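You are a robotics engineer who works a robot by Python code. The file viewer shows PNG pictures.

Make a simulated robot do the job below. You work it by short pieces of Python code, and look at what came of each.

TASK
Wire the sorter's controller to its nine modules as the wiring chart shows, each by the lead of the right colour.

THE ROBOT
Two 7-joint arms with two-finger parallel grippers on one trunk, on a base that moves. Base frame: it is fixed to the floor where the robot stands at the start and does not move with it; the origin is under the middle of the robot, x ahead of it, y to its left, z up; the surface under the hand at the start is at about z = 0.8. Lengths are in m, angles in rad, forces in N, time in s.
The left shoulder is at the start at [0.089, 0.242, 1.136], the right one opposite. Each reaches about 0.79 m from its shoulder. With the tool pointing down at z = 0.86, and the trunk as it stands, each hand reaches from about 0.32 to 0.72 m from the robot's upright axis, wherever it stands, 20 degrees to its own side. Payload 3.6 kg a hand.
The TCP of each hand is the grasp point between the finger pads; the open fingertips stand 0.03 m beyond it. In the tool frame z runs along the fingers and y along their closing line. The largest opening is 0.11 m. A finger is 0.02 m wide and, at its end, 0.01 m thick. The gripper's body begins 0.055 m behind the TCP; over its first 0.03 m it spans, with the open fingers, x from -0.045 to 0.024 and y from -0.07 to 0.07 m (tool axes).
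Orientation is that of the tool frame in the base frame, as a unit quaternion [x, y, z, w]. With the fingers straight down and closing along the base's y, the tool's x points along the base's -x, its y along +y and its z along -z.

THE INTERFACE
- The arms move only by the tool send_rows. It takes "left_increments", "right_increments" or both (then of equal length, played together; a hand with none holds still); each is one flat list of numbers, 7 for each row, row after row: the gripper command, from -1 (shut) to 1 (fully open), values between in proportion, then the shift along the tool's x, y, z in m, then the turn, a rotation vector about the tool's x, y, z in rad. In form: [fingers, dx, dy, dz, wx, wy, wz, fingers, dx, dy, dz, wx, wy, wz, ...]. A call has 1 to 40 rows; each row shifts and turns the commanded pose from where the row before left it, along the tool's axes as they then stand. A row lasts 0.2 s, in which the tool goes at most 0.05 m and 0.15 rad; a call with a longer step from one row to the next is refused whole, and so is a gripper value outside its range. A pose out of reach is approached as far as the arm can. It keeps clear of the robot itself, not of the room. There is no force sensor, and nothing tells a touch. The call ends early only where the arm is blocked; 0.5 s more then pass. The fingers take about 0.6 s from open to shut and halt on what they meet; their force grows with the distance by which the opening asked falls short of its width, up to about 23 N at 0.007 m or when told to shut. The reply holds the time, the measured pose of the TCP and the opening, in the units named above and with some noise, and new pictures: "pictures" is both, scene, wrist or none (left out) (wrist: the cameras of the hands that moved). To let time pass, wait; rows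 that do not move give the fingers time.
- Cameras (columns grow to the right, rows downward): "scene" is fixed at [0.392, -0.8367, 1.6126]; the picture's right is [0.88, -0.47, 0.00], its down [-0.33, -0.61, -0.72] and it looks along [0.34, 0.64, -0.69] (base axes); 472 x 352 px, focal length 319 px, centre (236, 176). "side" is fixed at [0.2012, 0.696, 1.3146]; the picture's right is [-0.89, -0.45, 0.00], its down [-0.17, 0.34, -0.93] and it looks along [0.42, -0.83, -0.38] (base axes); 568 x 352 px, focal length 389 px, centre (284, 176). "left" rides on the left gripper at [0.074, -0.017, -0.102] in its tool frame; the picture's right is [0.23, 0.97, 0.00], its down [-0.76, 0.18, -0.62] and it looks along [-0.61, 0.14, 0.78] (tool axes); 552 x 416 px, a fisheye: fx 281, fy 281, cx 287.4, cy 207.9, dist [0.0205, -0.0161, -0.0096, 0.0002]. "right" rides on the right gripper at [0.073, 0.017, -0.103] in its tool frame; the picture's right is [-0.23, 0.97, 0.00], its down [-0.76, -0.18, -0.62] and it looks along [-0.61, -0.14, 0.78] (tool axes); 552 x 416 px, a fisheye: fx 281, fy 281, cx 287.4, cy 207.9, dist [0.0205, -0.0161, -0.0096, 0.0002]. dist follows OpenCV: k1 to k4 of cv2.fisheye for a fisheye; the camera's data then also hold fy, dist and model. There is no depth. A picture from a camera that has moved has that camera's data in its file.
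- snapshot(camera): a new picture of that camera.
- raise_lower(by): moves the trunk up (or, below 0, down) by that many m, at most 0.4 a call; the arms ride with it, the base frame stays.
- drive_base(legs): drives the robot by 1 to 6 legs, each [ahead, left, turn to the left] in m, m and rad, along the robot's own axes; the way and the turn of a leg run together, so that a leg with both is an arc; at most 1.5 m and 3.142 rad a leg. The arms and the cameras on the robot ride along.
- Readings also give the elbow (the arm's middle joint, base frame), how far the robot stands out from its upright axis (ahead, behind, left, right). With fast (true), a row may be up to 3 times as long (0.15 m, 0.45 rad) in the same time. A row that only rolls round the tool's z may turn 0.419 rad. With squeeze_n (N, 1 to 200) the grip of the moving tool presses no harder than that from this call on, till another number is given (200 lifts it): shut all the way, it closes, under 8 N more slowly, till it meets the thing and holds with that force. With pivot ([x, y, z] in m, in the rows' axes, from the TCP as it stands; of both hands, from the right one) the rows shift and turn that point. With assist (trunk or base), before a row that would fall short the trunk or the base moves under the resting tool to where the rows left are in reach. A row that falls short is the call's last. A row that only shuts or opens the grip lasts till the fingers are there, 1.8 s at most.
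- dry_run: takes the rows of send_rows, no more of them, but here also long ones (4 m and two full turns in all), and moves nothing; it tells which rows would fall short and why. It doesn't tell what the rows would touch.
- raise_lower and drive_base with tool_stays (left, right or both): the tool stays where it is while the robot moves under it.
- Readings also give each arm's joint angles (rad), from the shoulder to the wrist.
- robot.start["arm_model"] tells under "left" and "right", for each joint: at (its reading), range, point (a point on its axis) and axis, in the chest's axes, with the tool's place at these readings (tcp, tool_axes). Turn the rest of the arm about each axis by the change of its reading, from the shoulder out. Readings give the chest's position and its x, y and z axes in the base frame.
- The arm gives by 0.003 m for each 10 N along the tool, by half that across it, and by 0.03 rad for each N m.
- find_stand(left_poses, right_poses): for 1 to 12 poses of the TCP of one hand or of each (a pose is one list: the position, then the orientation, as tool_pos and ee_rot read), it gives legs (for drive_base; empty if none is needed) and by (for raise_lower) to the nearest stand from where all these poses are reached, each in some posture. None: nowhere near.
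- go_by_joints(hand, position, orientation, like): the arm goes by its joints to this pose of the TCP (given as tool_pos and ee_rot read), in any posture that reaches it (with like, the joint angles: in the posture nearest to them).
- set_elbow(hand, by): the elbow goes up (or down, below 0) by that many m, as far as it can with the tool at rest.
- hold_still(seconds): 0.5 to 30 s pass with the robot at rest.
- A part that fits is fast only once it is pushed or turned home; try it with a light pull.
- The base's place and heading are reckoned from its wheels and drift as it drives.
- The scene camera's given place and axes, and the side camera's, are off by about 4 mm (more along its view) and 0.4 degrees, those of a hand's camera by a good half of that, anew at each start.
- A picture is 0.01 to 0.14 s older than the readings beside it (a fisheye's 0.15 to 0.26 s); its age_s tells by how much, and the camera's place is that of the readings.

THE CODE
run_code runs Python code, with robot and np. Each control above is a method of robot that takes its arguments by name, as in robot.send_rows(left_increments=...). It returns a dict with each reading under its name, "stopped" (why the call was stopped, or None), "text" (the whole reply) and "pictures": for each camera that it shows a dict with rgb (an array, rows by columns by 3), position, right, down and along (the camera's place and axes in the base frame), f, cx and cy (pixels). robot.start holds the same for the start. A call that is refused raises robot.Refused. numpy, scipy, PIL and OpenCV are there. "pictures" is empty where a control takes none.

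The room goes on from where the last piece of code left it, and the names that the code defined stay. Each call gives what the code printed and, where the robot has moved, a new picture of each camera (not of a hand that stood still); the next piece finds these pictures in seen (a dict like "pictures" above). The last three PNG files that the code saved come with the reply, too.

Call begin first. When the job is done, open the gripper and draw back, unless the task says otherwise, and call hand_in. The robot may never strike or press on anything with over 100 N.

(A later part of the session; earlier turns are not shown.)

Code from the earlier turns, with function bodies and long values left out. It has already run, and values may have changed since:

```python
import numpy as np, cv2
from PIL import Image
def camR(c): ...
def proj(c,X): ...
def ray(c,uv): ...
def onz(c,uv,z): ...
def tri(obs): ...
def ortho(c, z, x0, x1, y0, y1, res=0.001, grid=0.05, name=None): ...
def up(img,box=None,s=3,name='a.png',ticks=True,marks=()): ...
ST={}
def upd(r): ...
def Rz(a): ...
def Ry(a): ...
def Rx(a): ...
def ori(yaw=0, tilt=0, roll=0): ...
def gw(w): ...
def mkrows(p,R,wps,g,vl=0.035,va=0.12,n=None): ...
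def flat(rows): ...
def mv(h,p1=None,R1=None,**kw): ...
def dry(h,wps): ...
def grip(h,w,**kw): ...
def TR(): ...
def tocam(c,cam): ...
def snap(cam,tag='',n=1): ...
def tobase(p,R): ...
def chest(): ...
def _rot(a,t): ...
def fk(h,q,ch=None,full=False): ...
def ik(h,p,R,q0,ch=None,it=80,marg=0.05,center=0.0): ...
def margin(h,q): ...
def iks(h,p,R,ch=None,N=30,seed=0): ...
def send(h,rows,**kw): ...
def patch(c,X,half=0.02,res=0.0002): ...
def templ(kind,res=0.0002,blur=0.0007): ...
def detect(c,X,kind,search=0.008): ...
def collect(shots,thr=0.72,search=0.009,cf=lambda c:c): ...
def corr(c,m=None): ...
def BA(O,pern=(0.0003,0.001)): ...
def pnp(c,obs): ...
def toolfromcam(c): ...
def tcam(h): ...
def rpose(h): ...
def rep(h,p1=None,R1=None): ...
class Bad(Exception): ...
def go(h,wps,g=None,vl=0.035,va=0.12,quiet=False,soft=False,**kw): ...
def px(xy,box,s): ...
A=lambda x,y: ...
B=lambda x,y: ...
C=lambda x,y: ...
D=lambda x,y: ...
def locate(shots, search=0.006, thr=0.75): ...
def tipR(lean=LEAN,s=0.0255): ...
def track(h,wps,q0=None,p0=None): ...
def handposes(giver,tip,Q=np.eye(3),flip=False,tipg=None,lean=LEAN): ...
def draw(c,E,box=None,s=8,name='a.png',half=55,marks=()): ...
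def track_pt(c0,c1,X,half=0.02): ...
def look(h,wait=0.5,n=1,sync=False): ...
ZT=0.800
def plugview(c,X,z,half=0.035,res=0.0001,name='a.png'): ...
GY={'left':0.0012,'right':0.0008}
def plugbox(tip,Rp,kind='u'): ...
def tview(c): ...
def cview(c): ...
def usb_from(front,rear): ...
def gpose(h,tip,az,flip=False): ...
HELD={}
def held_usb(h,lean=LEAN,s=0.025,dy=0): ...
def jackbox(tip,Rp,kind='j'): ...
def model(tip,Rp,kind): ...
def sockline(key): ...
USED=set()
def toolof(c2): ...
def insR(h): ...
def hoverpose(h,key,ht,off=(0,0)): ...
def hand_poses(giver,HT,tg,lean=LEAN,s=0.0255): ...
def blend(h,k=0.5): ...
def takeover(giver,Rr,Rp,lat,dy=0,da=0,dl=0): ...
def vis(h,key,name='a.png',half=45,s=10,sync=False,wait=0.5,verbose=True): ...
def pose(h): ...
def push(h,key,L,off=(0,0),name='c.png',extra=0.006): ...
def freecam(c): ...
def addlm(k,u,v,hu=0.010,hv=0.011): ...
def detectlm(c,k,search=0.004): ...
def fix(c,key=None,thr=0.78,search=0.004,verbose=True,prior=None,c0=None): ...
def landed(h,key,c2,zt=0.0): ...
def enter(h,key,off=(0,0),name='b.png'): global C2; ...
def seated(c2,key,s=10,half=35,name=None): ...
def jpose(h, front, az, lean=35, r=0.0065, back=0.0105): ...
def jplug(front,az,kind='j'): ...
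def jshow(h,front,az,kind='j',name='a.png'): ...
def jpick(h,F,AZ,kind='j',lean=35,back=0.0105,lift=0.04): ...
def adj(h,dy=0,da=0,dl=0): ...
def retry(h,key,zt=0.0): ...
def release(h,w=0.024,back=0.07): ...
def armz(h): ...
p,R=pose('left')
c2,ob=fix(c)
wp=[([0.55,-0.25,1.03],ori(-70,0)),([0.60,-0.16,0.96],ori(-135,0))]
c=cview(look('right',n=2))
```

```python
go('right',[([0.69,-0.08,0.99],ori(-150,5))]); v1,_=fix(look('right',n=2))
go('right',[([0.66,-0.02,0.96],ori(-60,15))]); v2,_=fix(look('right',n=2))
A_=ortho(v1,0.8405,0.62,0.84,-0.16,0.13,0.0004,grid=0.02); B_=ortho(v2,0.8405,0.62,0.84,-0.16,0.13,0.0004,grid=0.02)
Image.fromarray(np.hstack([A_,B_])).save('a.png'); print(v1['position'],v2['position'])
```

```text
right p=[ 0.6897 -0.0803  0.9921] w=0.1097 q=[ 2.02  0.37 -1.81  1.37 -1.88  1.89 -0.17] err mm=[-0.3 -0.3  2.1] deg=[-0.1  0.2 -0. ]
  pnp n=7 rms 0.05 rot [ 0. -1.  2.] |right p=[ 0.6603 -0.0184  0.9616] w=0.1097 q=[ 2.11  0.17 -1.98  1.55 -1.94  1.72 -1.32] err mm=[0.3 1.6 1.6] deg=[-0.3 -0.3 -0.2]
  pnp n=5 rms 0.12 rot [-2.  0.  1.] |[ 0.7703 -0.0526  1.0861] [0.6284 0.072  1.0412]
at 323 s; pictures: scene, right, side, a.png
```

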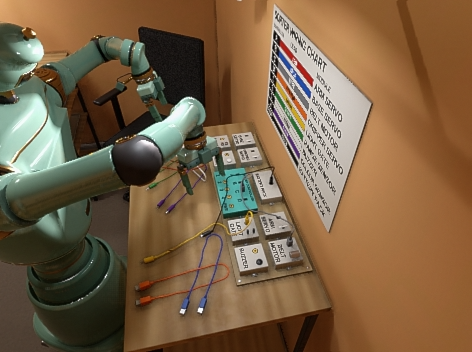

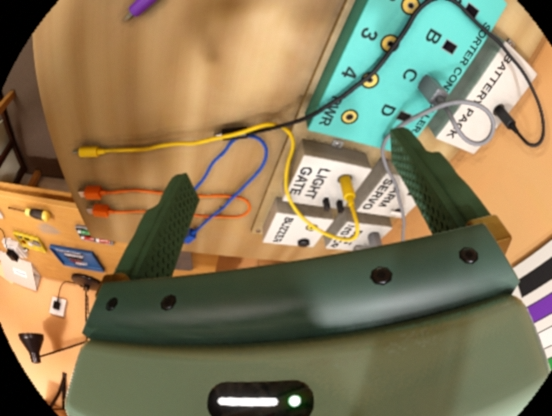

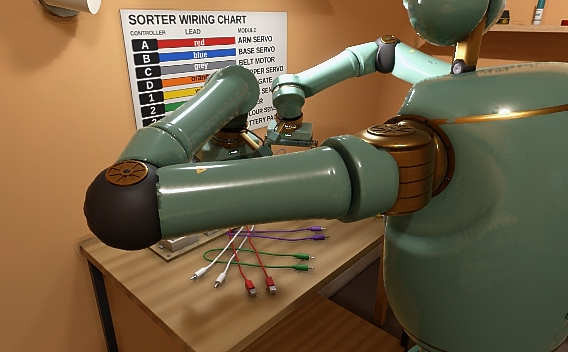

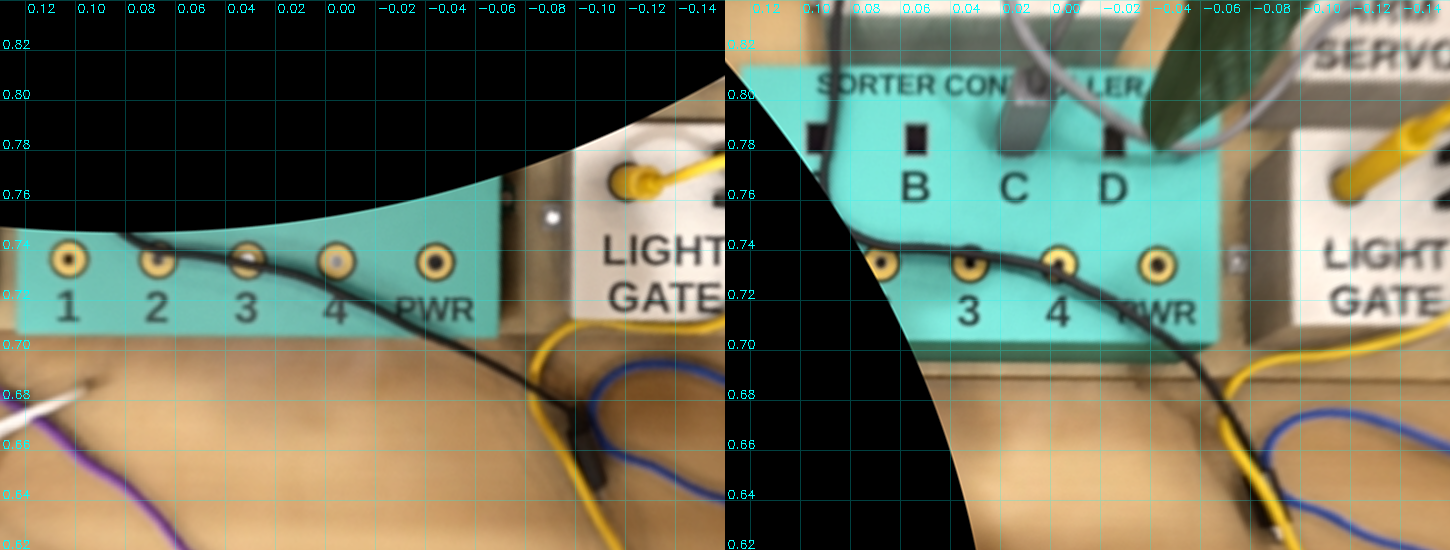

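```python
wp=[([0.60,-0.2,0.98],ori(-100,0)),([0.595,-0.335,0.89],ori(-115,0))]
print(dry('right',wp)); go('right',wp); blend('right')
c=cview(look('right',n=2)); plugview(c,[0.58,-0.33],ZT+0.015,0.045)
```

```text
every row is in reach
right p=[ 0.5938 -0.3335  0.8914] w=0.1097 q=[ 2.02  1.2  -2.04  1.91 -2.04  1.57 -0.92] err mm=[-1.2  1.5  1.4] deg=[-0.2 -0.3 -0.1]
  blend right [-0.9  2.   1. ] [-3.7 -5.9 -1.3]
at 327 s; pictures: scene, right, side, a.png
```

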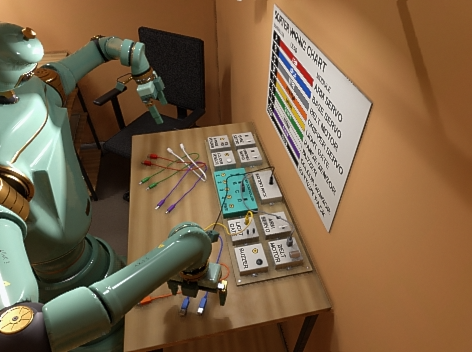

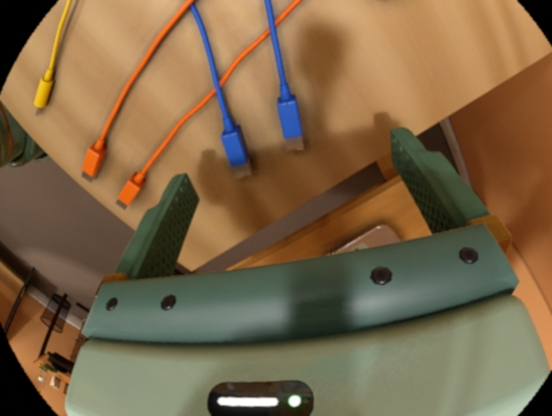

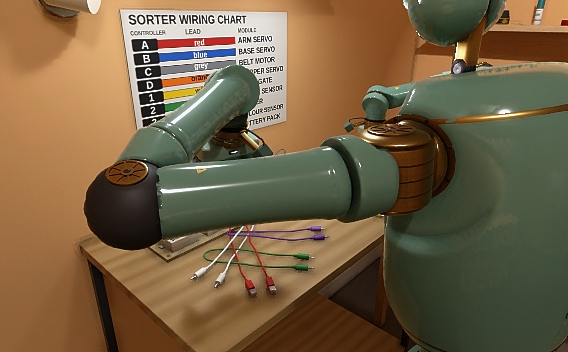

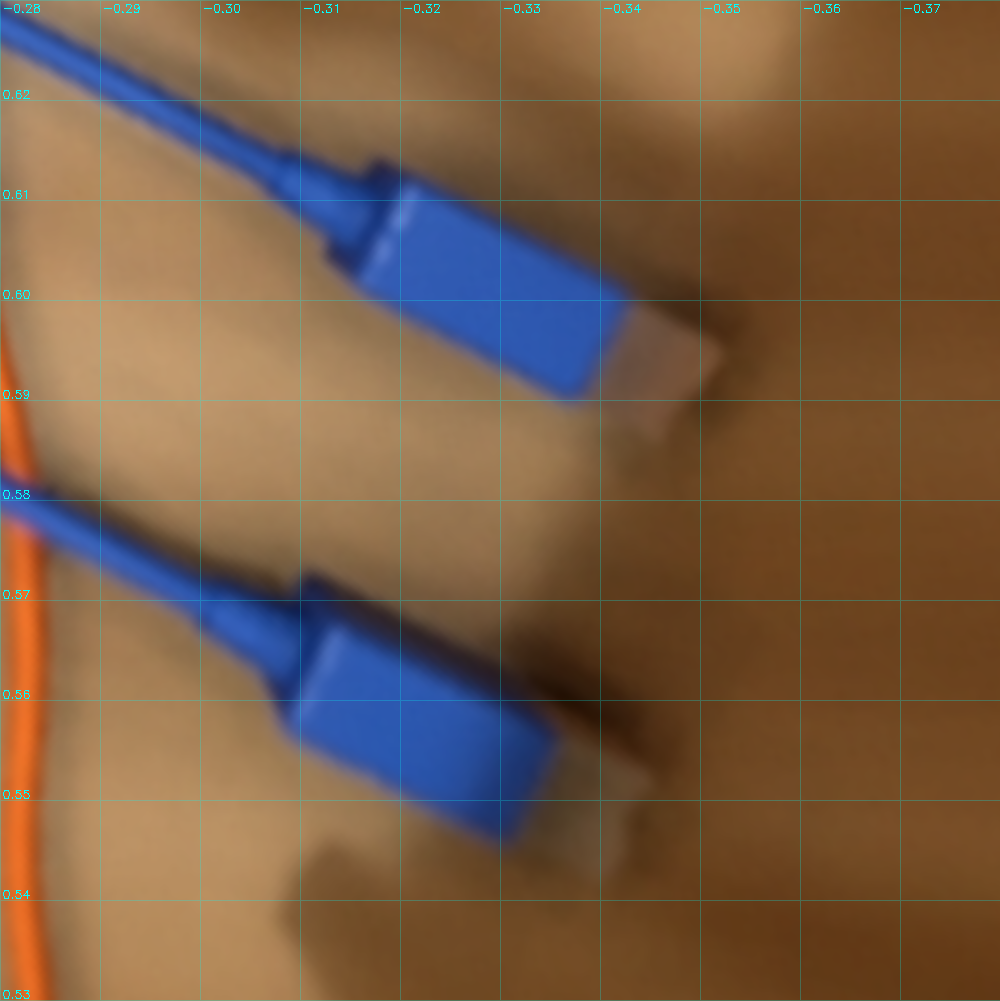

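```python
def upick(h,front,rear,flip,lift=0.04,w=0.026,dz=0,name='a.png'):
    tip,az=usb_from(front,rear); tip[2]+=dz; p,RG,Rp,tg=gpose(h,tip,az,flip); print('az',az)
    grip(h,w); go(h,[(p+[0,0,0.025],RG)],quiet=True); c=cview(look(h)); A_=draw(c,plugbox(tip,Rp),None,7,None,50)
    go(h,[(p,RG)],vl=0.008,quiet=True); c=look(h); print('at pick',np.round((c['tp']-p)*1000,1),np.round((c['rp']-p)*1000,1))
    grip(h,0); print('width',ST[h+'_width'])
    if not 0.0105<ST[h+'_width']<0.0132:
        Image.fromarray(A_).save(name); raise Bad('width')
    go(h,[(p+[0,0,lift],RG)],vl=0.01,quiet=True); c=look(h,n=2)
    B_=draw(tview(c),plugbox(tg,RG.T@Rp),None,7,None,50); Image.fromarray(np.hstack([A_,B_])).save(name); return tg
tg=upick('right',(0.595,-0.3405),(0.6065,-0.3188),True)
HT=np.array([0.61,-0.06,0.97])
G,Rr,Rp,lat=hand_poses('right',HT,tg)
pre=(Rr[0]+0.055*lat-0.004*Rp[:,0],Rr[1])
wpG=[([0.60,-0.25,0.95],ori(-130,0)),G]; wpR=[([0.58,0.16,1.03],ori(-20,30)),(pre[0]+[-0.02,0.04,0],pre[1]),pre]
print(dry('right',wpG)); print(dry('left',wpR+[Rr]))
```

```text
az -117.92152834512629
at pick [2.3 0.8 0.4] [-0.4  0.6 -0.4]
width 0.0122
every row is in reach
every row is in reach
at 334 s; pictures: scene, right, side, a.png
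```

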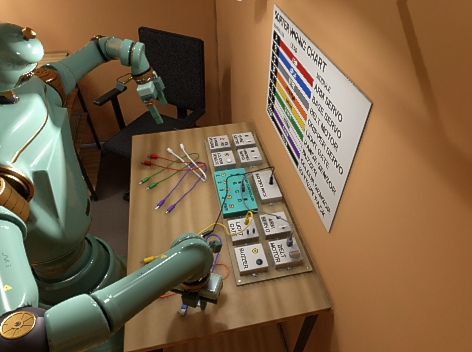

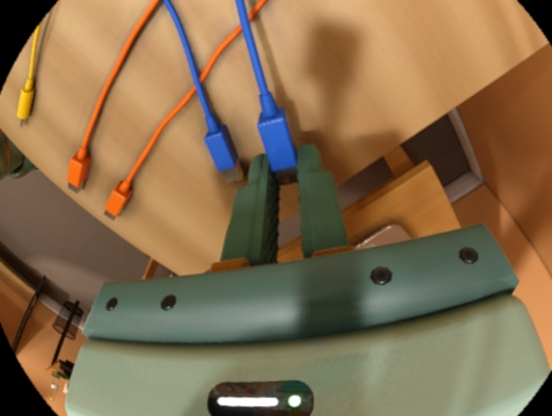

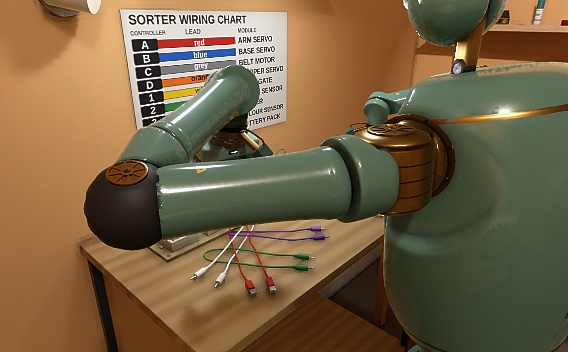

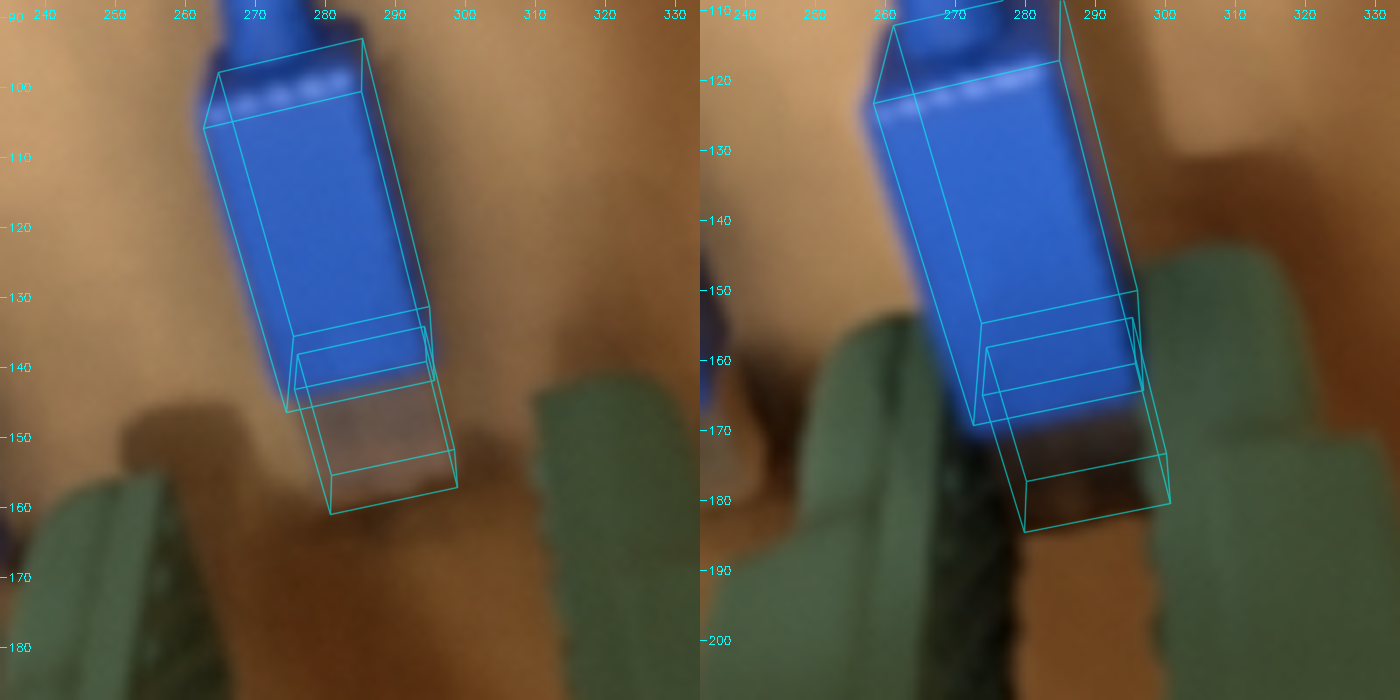

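```python
grip('left',0.034)
go('right',wpG,vl=0.025,va=0.09); blend('right'); go('right',[G],quiet=True)
go('left',wpR); blend('left')
cl=cview(look('left',n=2)); draw(cl,plugbox(HT,Rp),name='a.png',half=60,s=7)
```

```text
right p=[ 0.6074 -0.0758  0.9923] w=0.0122 q=[ 1.71  0.99 -1.54  2.09 -1.64  0.95 -0.19] err mm=[-1.3 -2.9  1.6] deg=[ 0.1  0.4 -0.1]
  blend right [ 0.6 -2.4  1.6] [ 1.3  6.  -2.2]
left p=[0.5755 0.0051 1.0239] w=0.0345 q=[ 1.36  0.46 -1.02  2.04  1.82 -1.44  1.7 ] err mm=[-0.7  0.7  0.5] deg=[-0.1  0.3 -0.1]
  blend left [0.  0.3 0. ] [-2.6  3.1 -2.8]
at 343 s; pictures: scene, right, left, side, a.png
```

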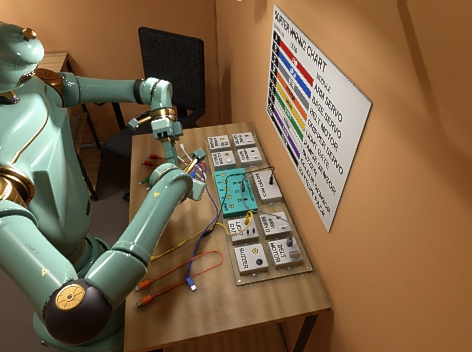

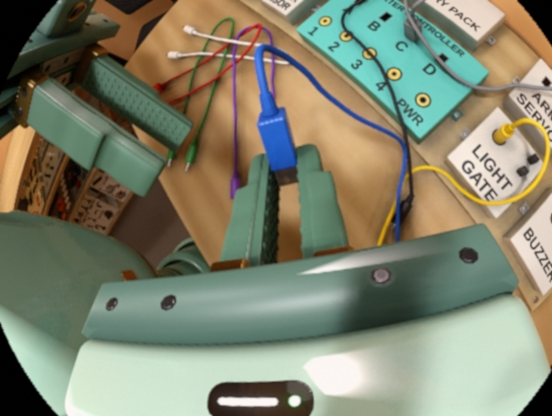

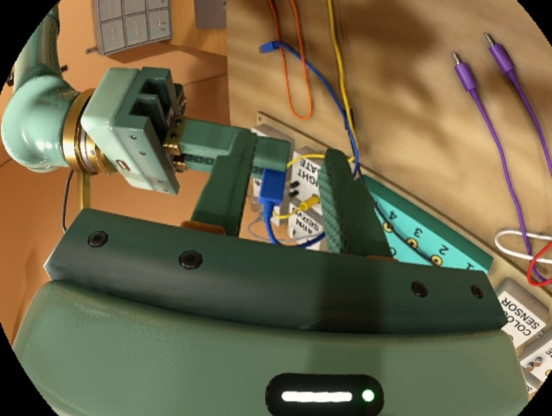

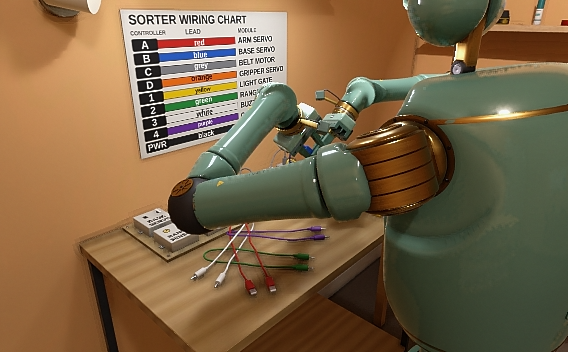

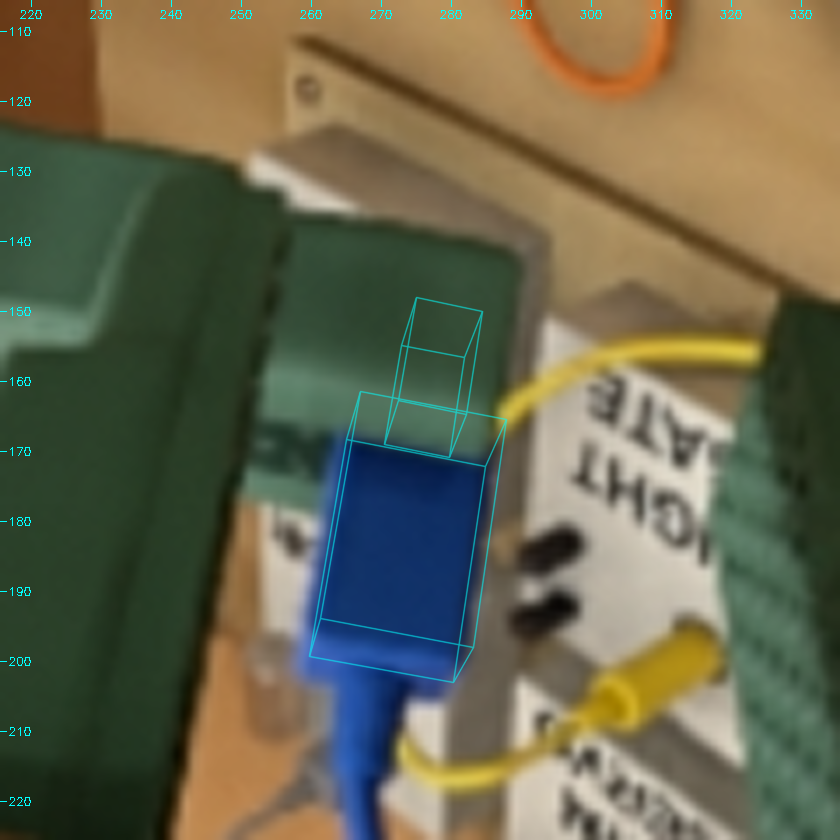

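```python
cr,cg=takeover('right',Rr,Rp,lat,dy=-0.002,da=-0.001)
```

```text
receiver width 0.015
at 349 s; pictures: scene, right, left, side, a.png
```

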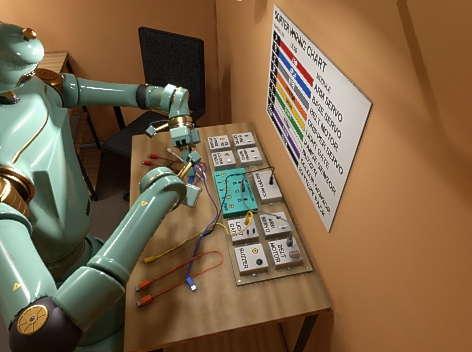

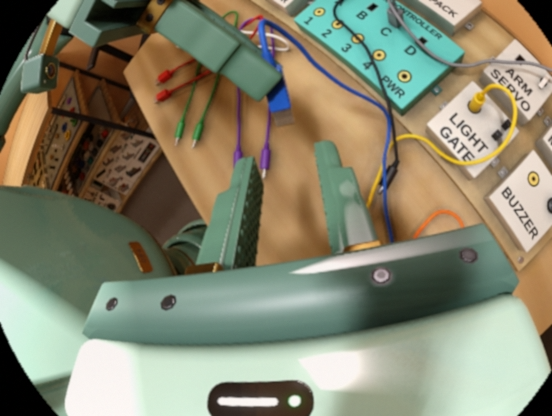

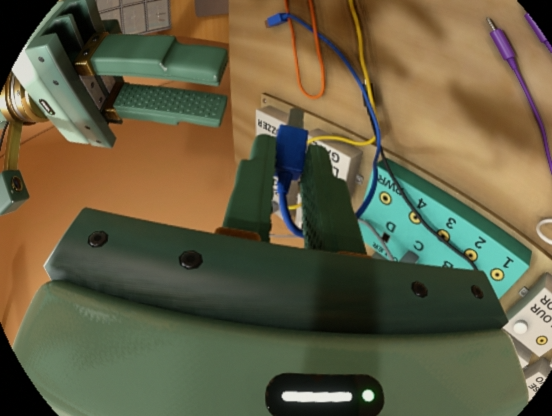

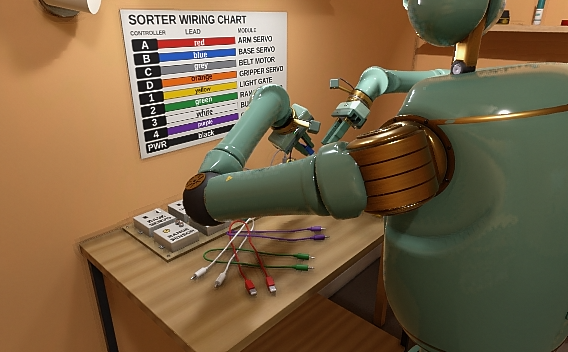

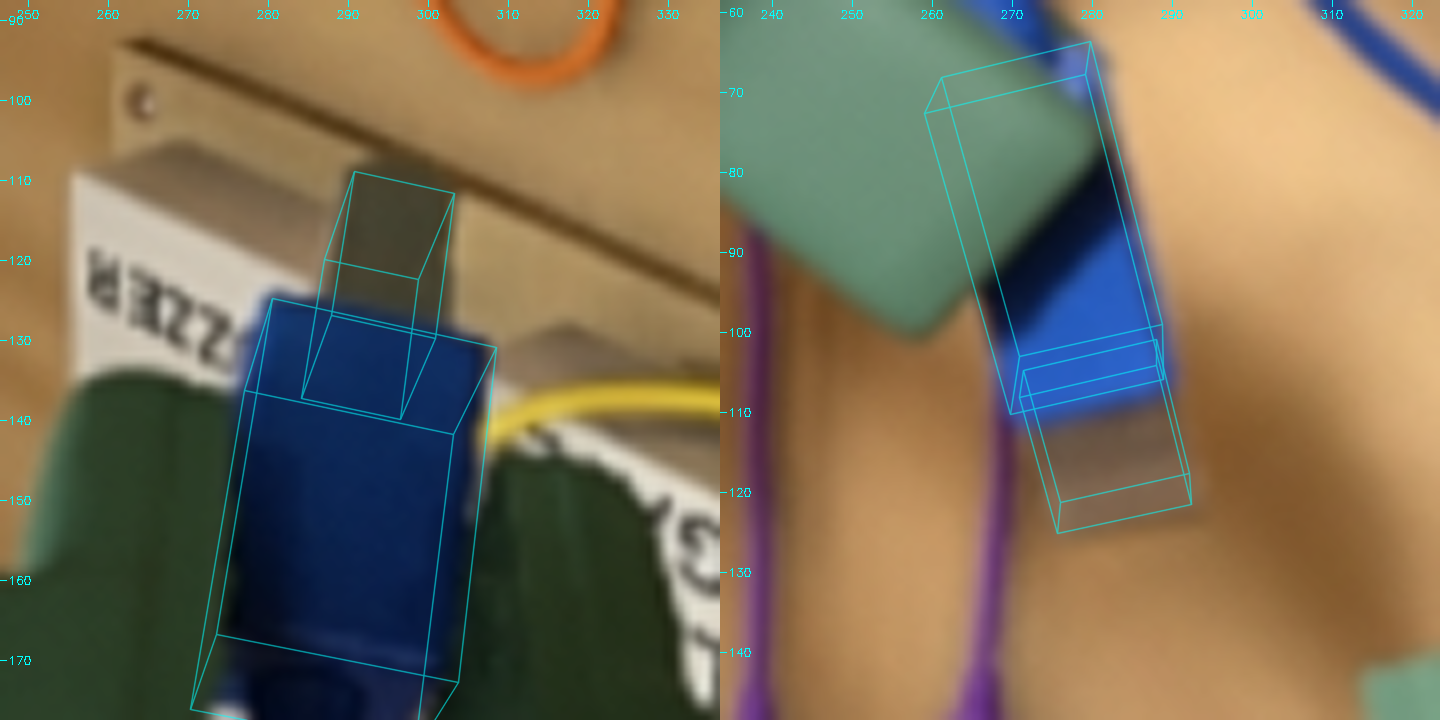

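```python
adj('left',dy=-0.0004,da=0.0006)
grip('right',0.11)
wp=[([0.55,-0.22,1.0],ori(-150,-10)),([0.46,-0.25,0.92],ori(-165,0))]
print(dry('right',wp)); go('right',wp); blend('right')
c=cview(look('right',n=2)); plugview(c,[0.45,-0.26],ZT+0.015,0.045); up(c,(50,0,500,250),3,'b.png')
```

```text
every row is in reach
right p=[ 0.4611 -0.2505  0.9215] w=0.1101 q=[ 1.91  1.35 -1.83  2.51 -2.21  1.77  0.35] err mm=[ 1.1 -0.5  1.5] deg=[-0.1 -0.1 -0. ]
  blend right [ 1.3 -0.3  1.4] [-2.4 -3.8  2.4]
at 354 s; pictures: scene, right, side, a.png, b.png
```

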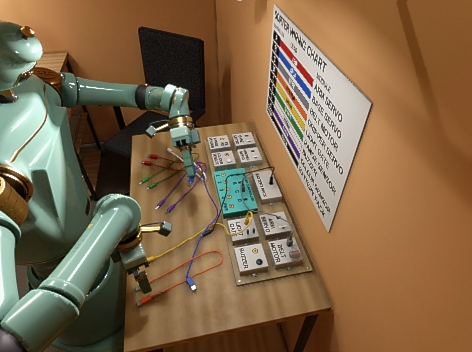

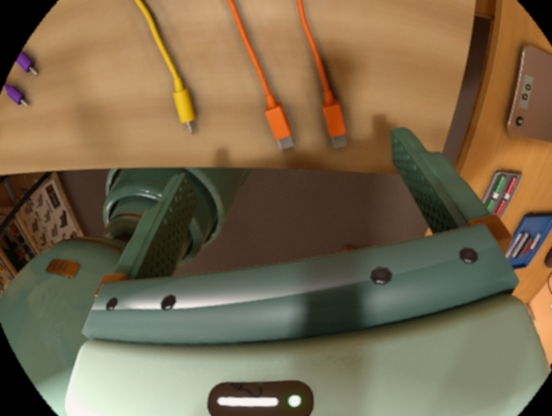

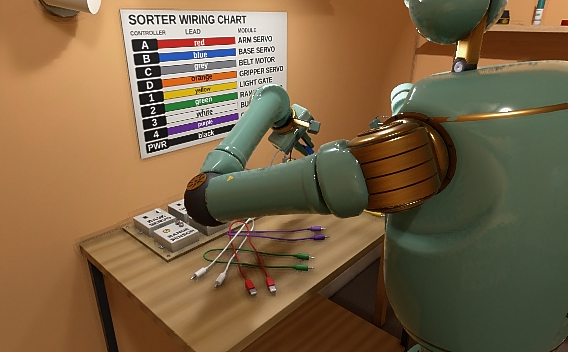

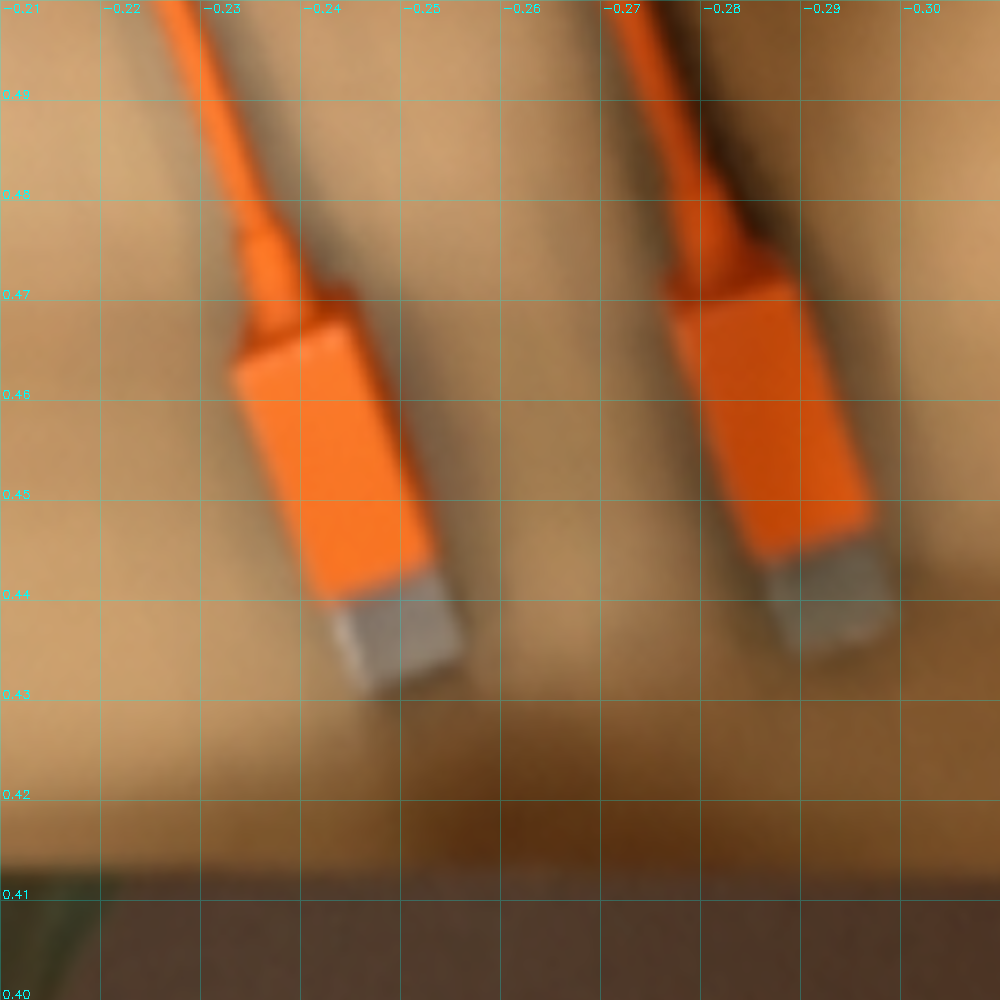

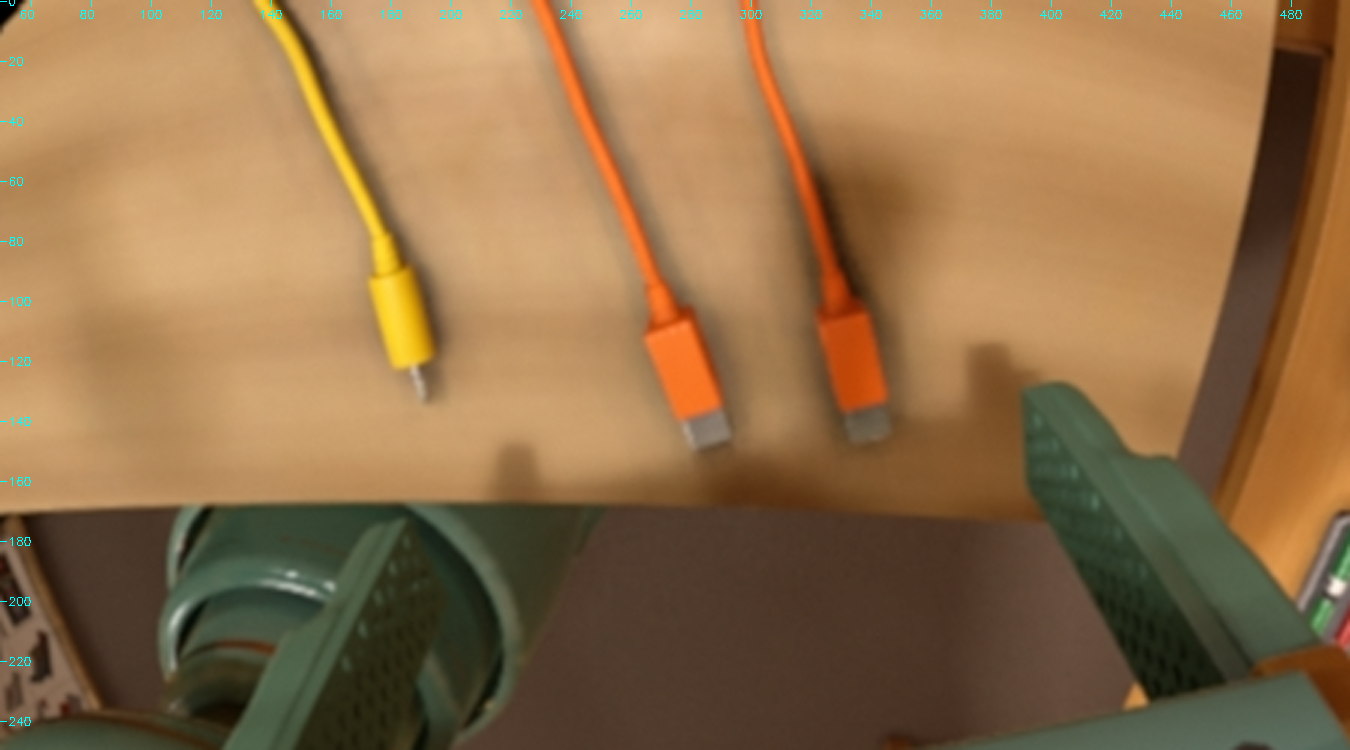

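```python
PT=np.array([0.755,-0.362,ZT+0.0075]); pp,RP,Rpp,_=gpose('right',PT,310,True)
wp=[([0.52,-0.26,0.95],ori(-150,0)),([0.63,-0.30,1.01],ori(-110,0)),([0.73,-0.35,0.94],RP),(pp+[0,0,0.02],RP)]
tg2=upick('right',(0.4415,-0.248),(0.465,-0.239),True,name='b.png')
print(dry('right',wp+[(pp,RP)]))
go('right',wp,vl=0.025,va=0.1); blend('right'); c=look('right'); up(c,(50,0,500,250),3,'a.png')
```

```text
az -159.04422326936782
NOTE ['right hand out of reach, approached as far as the arm can: row 1 (row 1: joint 4 at its end (1 is at the shoulder); short by 0.035 m and 0.052 rad)']
right p=[ 0.4598 -0.2507  0.9194] w=0.0264 q=[ 1.91  1.34 -1.84  2.51 -2.21  1.77  0.35] err mm=[23.8 -1.  63.2] deg=[ 0.  -0.1 -6. ]
Traceback (most recent call last):
  File "code70", line 4, in <module>
    tg2=upick('right',(0.4415,-0.248),(0.465,-0.239),True,name='b.png')
  File "code66", line 4, in upick
    grip(h,w); go(h,[(p+[0,0,0.025],RG)],quiet=True); c=cview(look(h)); A_=draw(c,plugbox(tip,Rp),None,7,None,50)
               ~~^^^^^^^^^^^^^^^^^^^^^^^^^^^^^^^^^^^
Bad: move fell short
at 355 s; pictures: scene, right, side
```

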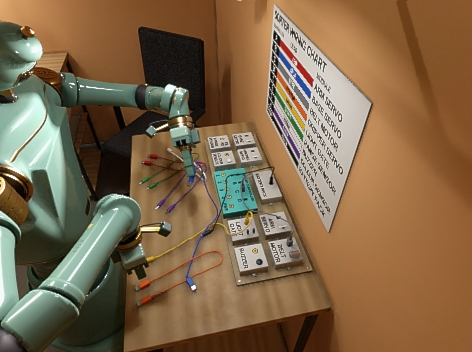

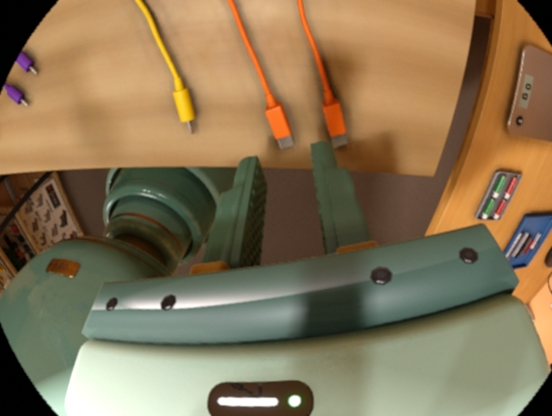

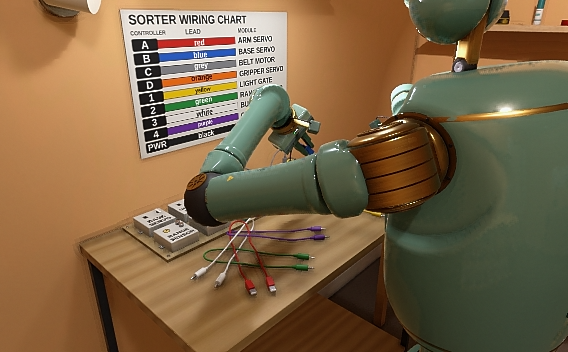

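```python
def tiltpose(h,mid,az,tilt=25,zc=0.006):
    R=ori(az,tilt); return np.r_[mid,ZT+zc]-R@np.array([0,GY[h],0.03]),R
p,R=tiltpose('right',np.array([0.449,-0.2452]),201)
pp,RP=tiltpose('right',np.array([0.755,-0.352]),320)
wp=[([0.53,-0.26,0.95],ori(-150,20)),([0.63,-0.30,1.01],ori(-100,15)),([0.72,-0.34,0.94],RP),(pp+[0,0,0.02],RP)]
print(dry('right',[(p+[0,0,0.03],R),(p,R),(p+[0,0,0.04],R)]+wp+[(pp,RP)]))
go('right',[([0.48,-0.24,0.90],R),(p+[0,0,0.02],R)]); blend('right',0.7); go('right',[(p+[0,0,0.02],R)],quiet=True)
tip,az=usb_from((0.4415,-0.248),(0.465,-0.239)); c=cview(look('right')); draw(c,plugbox(tip,ori(az+180,0)),name='a.png')
```

```text
every row is in reach
right p=[ 0.464  -0.2419  0.8534] w=0.0264 q=[ 1.78  1.   -1.98  2.16 -2.08  1.88  0.16] err mm=[ 3.3 -1.6  0.2] deg=[-0.3  0.2  0.4]
  blend right [ 2.9 -2.2  0.5] [-3.3  2.9  3.4]
at 358 s; pictures: scene, right, side, a.png
```

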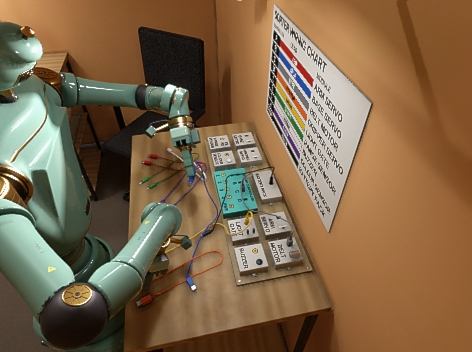

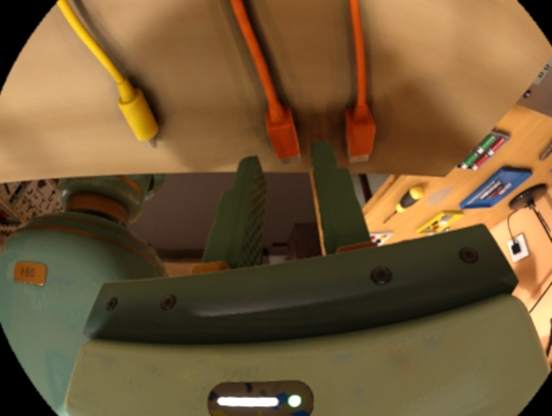

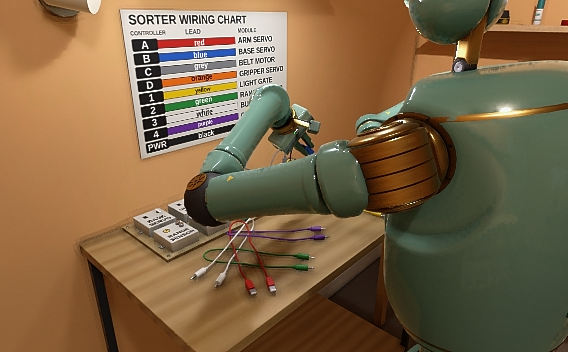

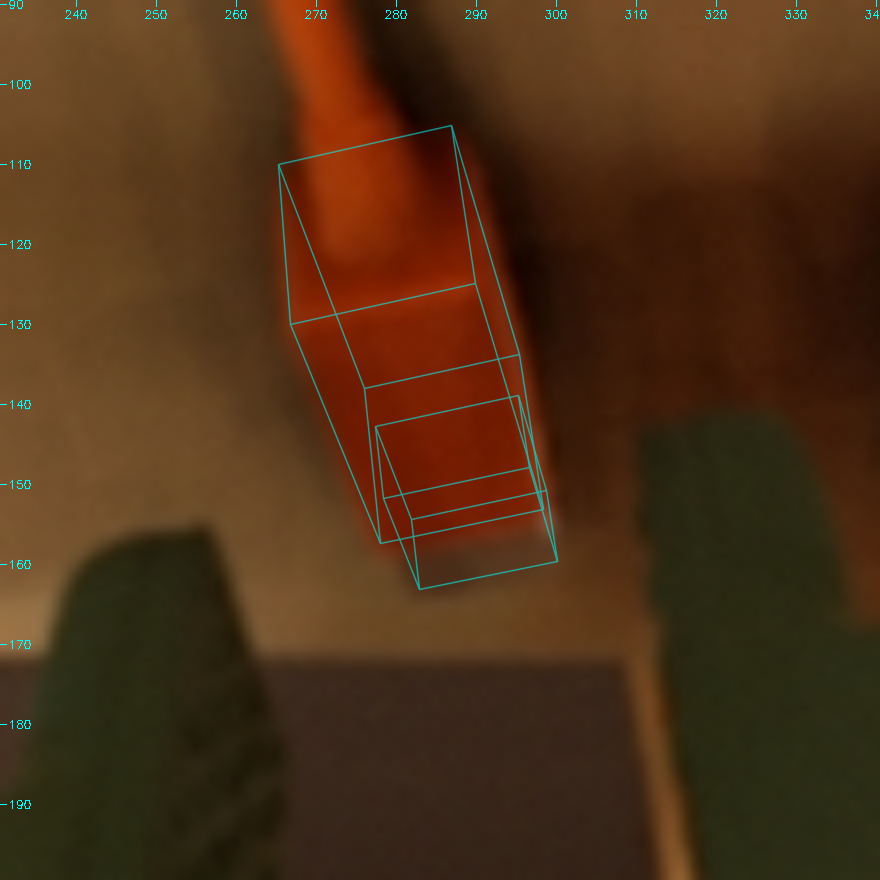

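```python
pp,RP=tiltpose('right',np.array([0.738,-0.352]),315)
wp=[([0.53,-0.26,0.95],ori(-150,20)),([0.63,-0.30,1.01],ori(-100,15)),([0.71,-0.34,0.94],RP),(pp+[0,0,0.015],RP)]
go('right',[(p,R)],vl=0.008,quiet=True); grip('right',0); print(ST['right_width'])
go('right',[(p+[0,0,0.04],R)]+wp,vl=0.025,va=0.1); blend('right')
s_=look('scene',n=3); up(s_,(120,170,330,330),6,'a.png')
```

```text
0.0122
right p=[ 0.7278 -0.3409  0.8467] w=0.0122 q=[ 1.94  0.83 -2.19  1.56 -2.28  1.26 -1.82] err mm=[-0.9  2.4 -1.5] deg=[-0.   0.2  0.1]
  blend right [-0.4  2.5 -0.5] [-0.5  1.2 -0.2]
at 368 s; pictures: scene, right, side, a.png
```

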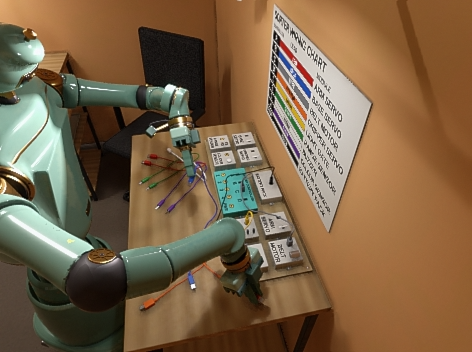

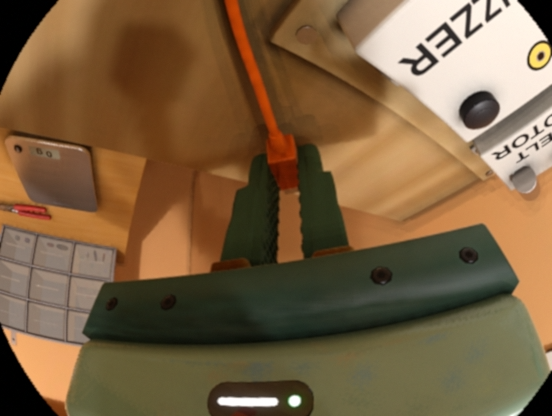

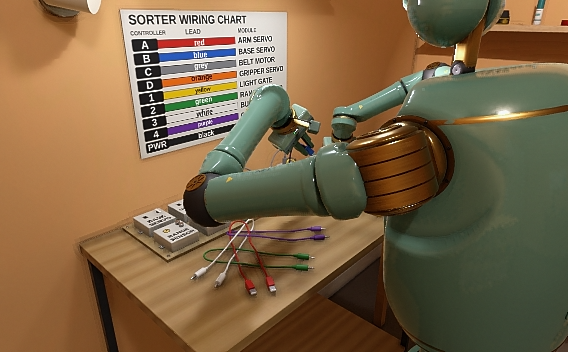

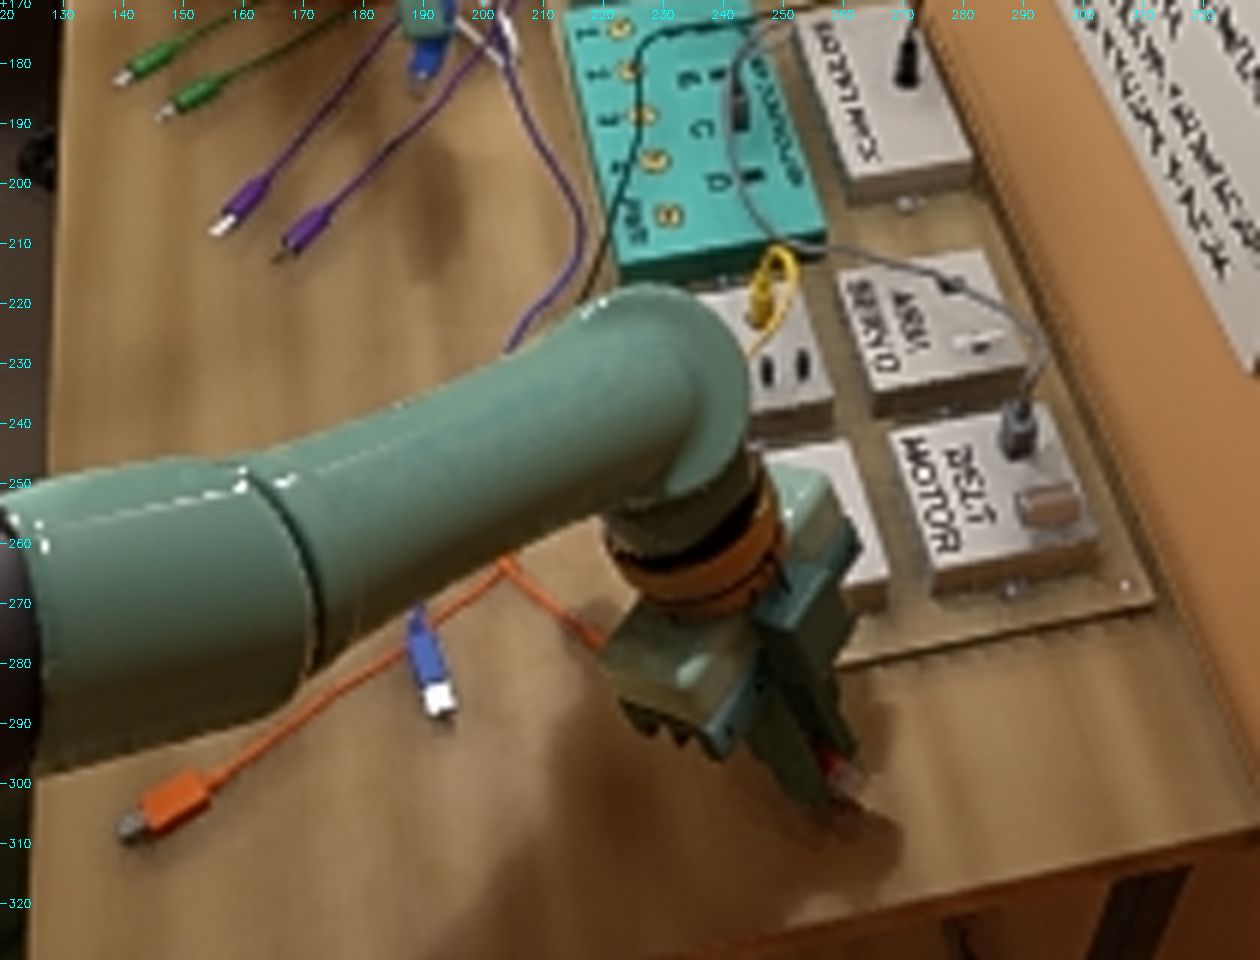

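```python
go('right',[(pp+[0,0,0.0005],RP)],vl=0.006,quiet=True); grip('right',0.03)
go('right',[(pp+[0,0,0.05],RP),([0.64,-0.30,0.97],ori(-65,5))]); grip('right',0.11)
c=cview(look('right',n=2)); ortho(c,ZT+0.005,0.42,0.80,-0.42,-0.10,0.0004,grid=0.02,name='b.png')
go('right',[([0.575,-0.30,0.90],ori(-70,0))]); blend('right')
c=cview(look('right',n=2)); plugview(c,[0.57,-0.29],ZT+0.015,0.045)
```

```text
right p=[ 0.6394 -0.299   0.968 ] w=0.0298 q=[ 2.23  1.   -2.09  1.81 -1.96  1.7  -1.8 ] err mm=[-0.6  1.  -2. ] deg=[ 0.4 -0.   0.4]
right p=[ 0.5752 -0.2993  0.9016] w=0.1097 q=[ 2.1   1.18 -2.11  2.03 -2.02  1.56 -1.57] err mm=[0.2 0.7 1.6] deg=[ 0.3 -0.2 -0.1]
  blend right [-0.7 -0.   0.7] [4.5 0.2 0.2]
at 374 s; pictures: scene, right, side, b.png, a.png
```

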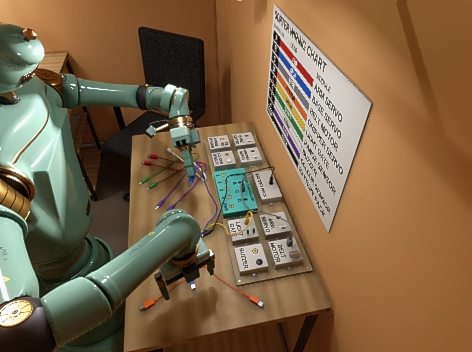

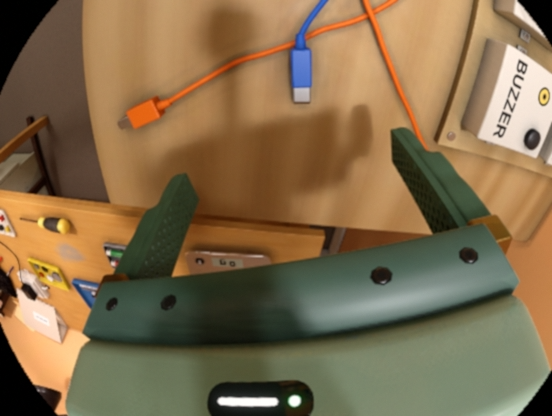

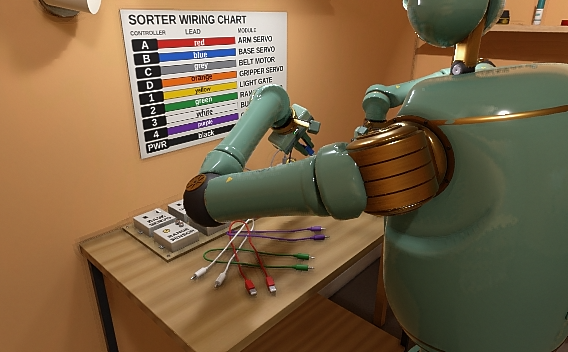

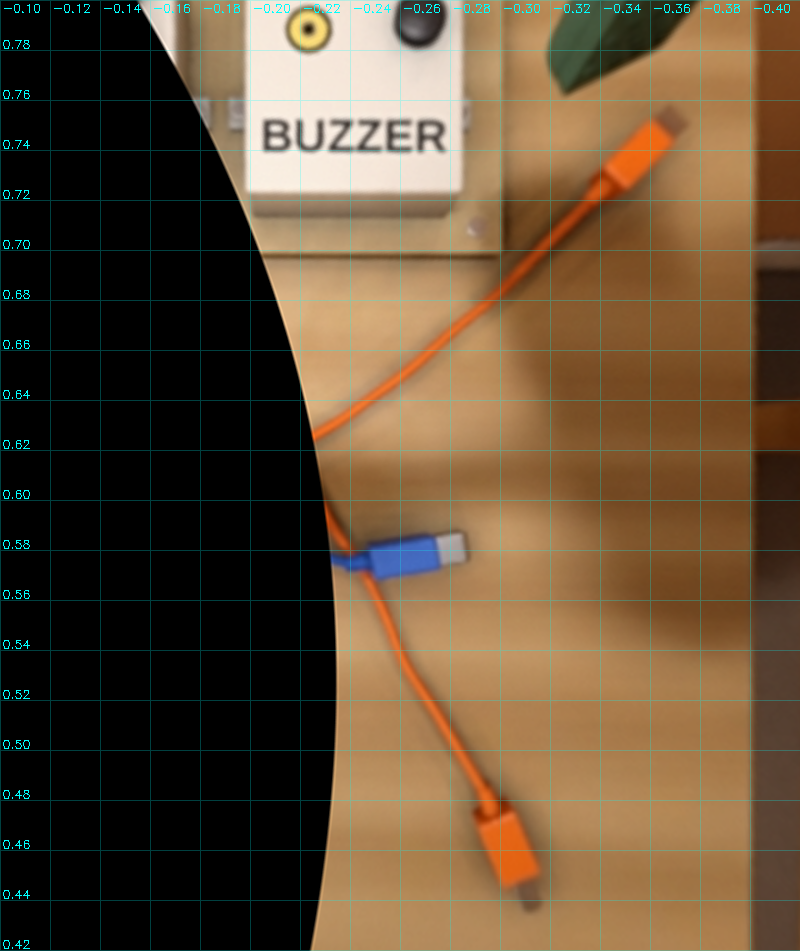

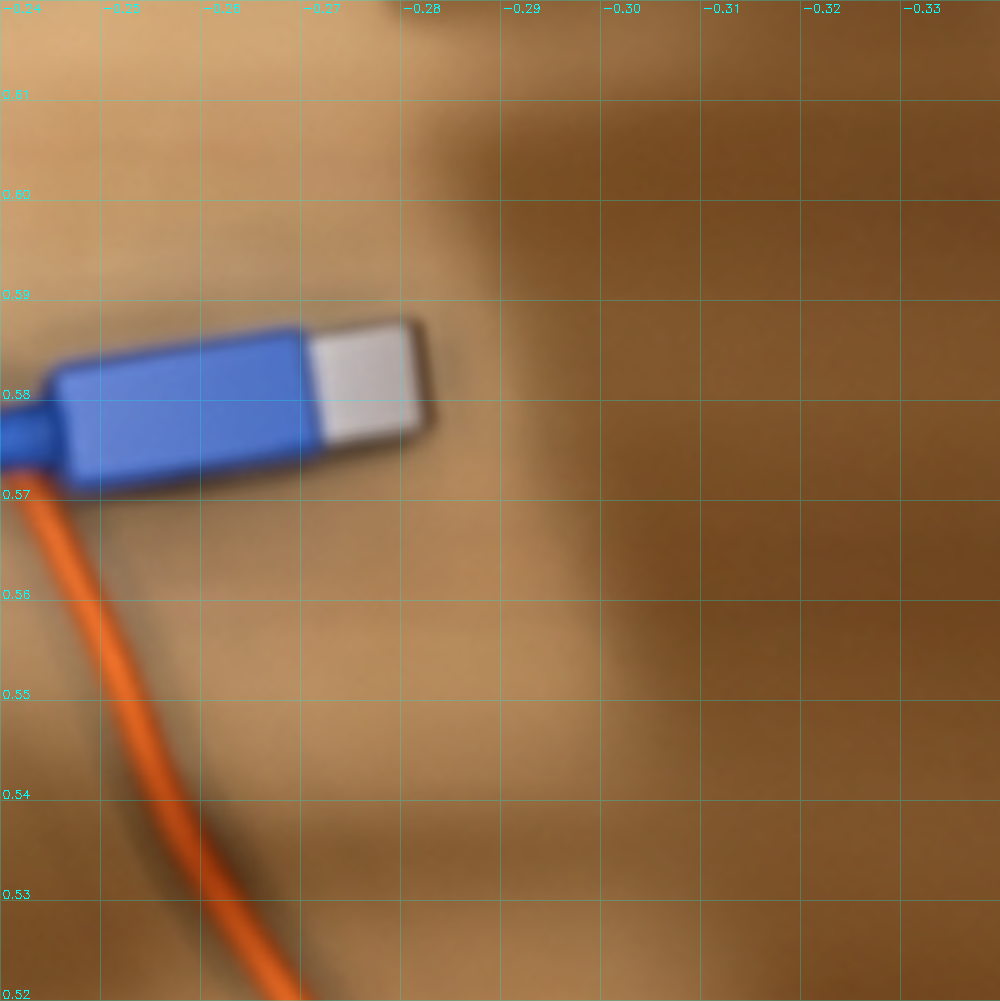

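```python
go('right',[([0.58,-0.23,0.92],ori(-80,0))])
c=cview(look('right',n=2)); ortho(c,ZT+0.005,0.50,0.72,-0.30,-0.06,0.00025,grid=0.02,name='a.png')
c=look('left',n=2); up(c,(200,0,450,200),4.5,'b.png')
```

```text
right p=[ 0.5805 -0.229   0.9178] w=0.1097 q=[ 2.12  1.   -2.06  2.07 -1.96  1.57 -1.19] err mm=[ 0.5  1.  -2.2] deg=[-0.1  0.2  0.1]
at 376 s; pictures: scene, right, side, a.png, b.png
```

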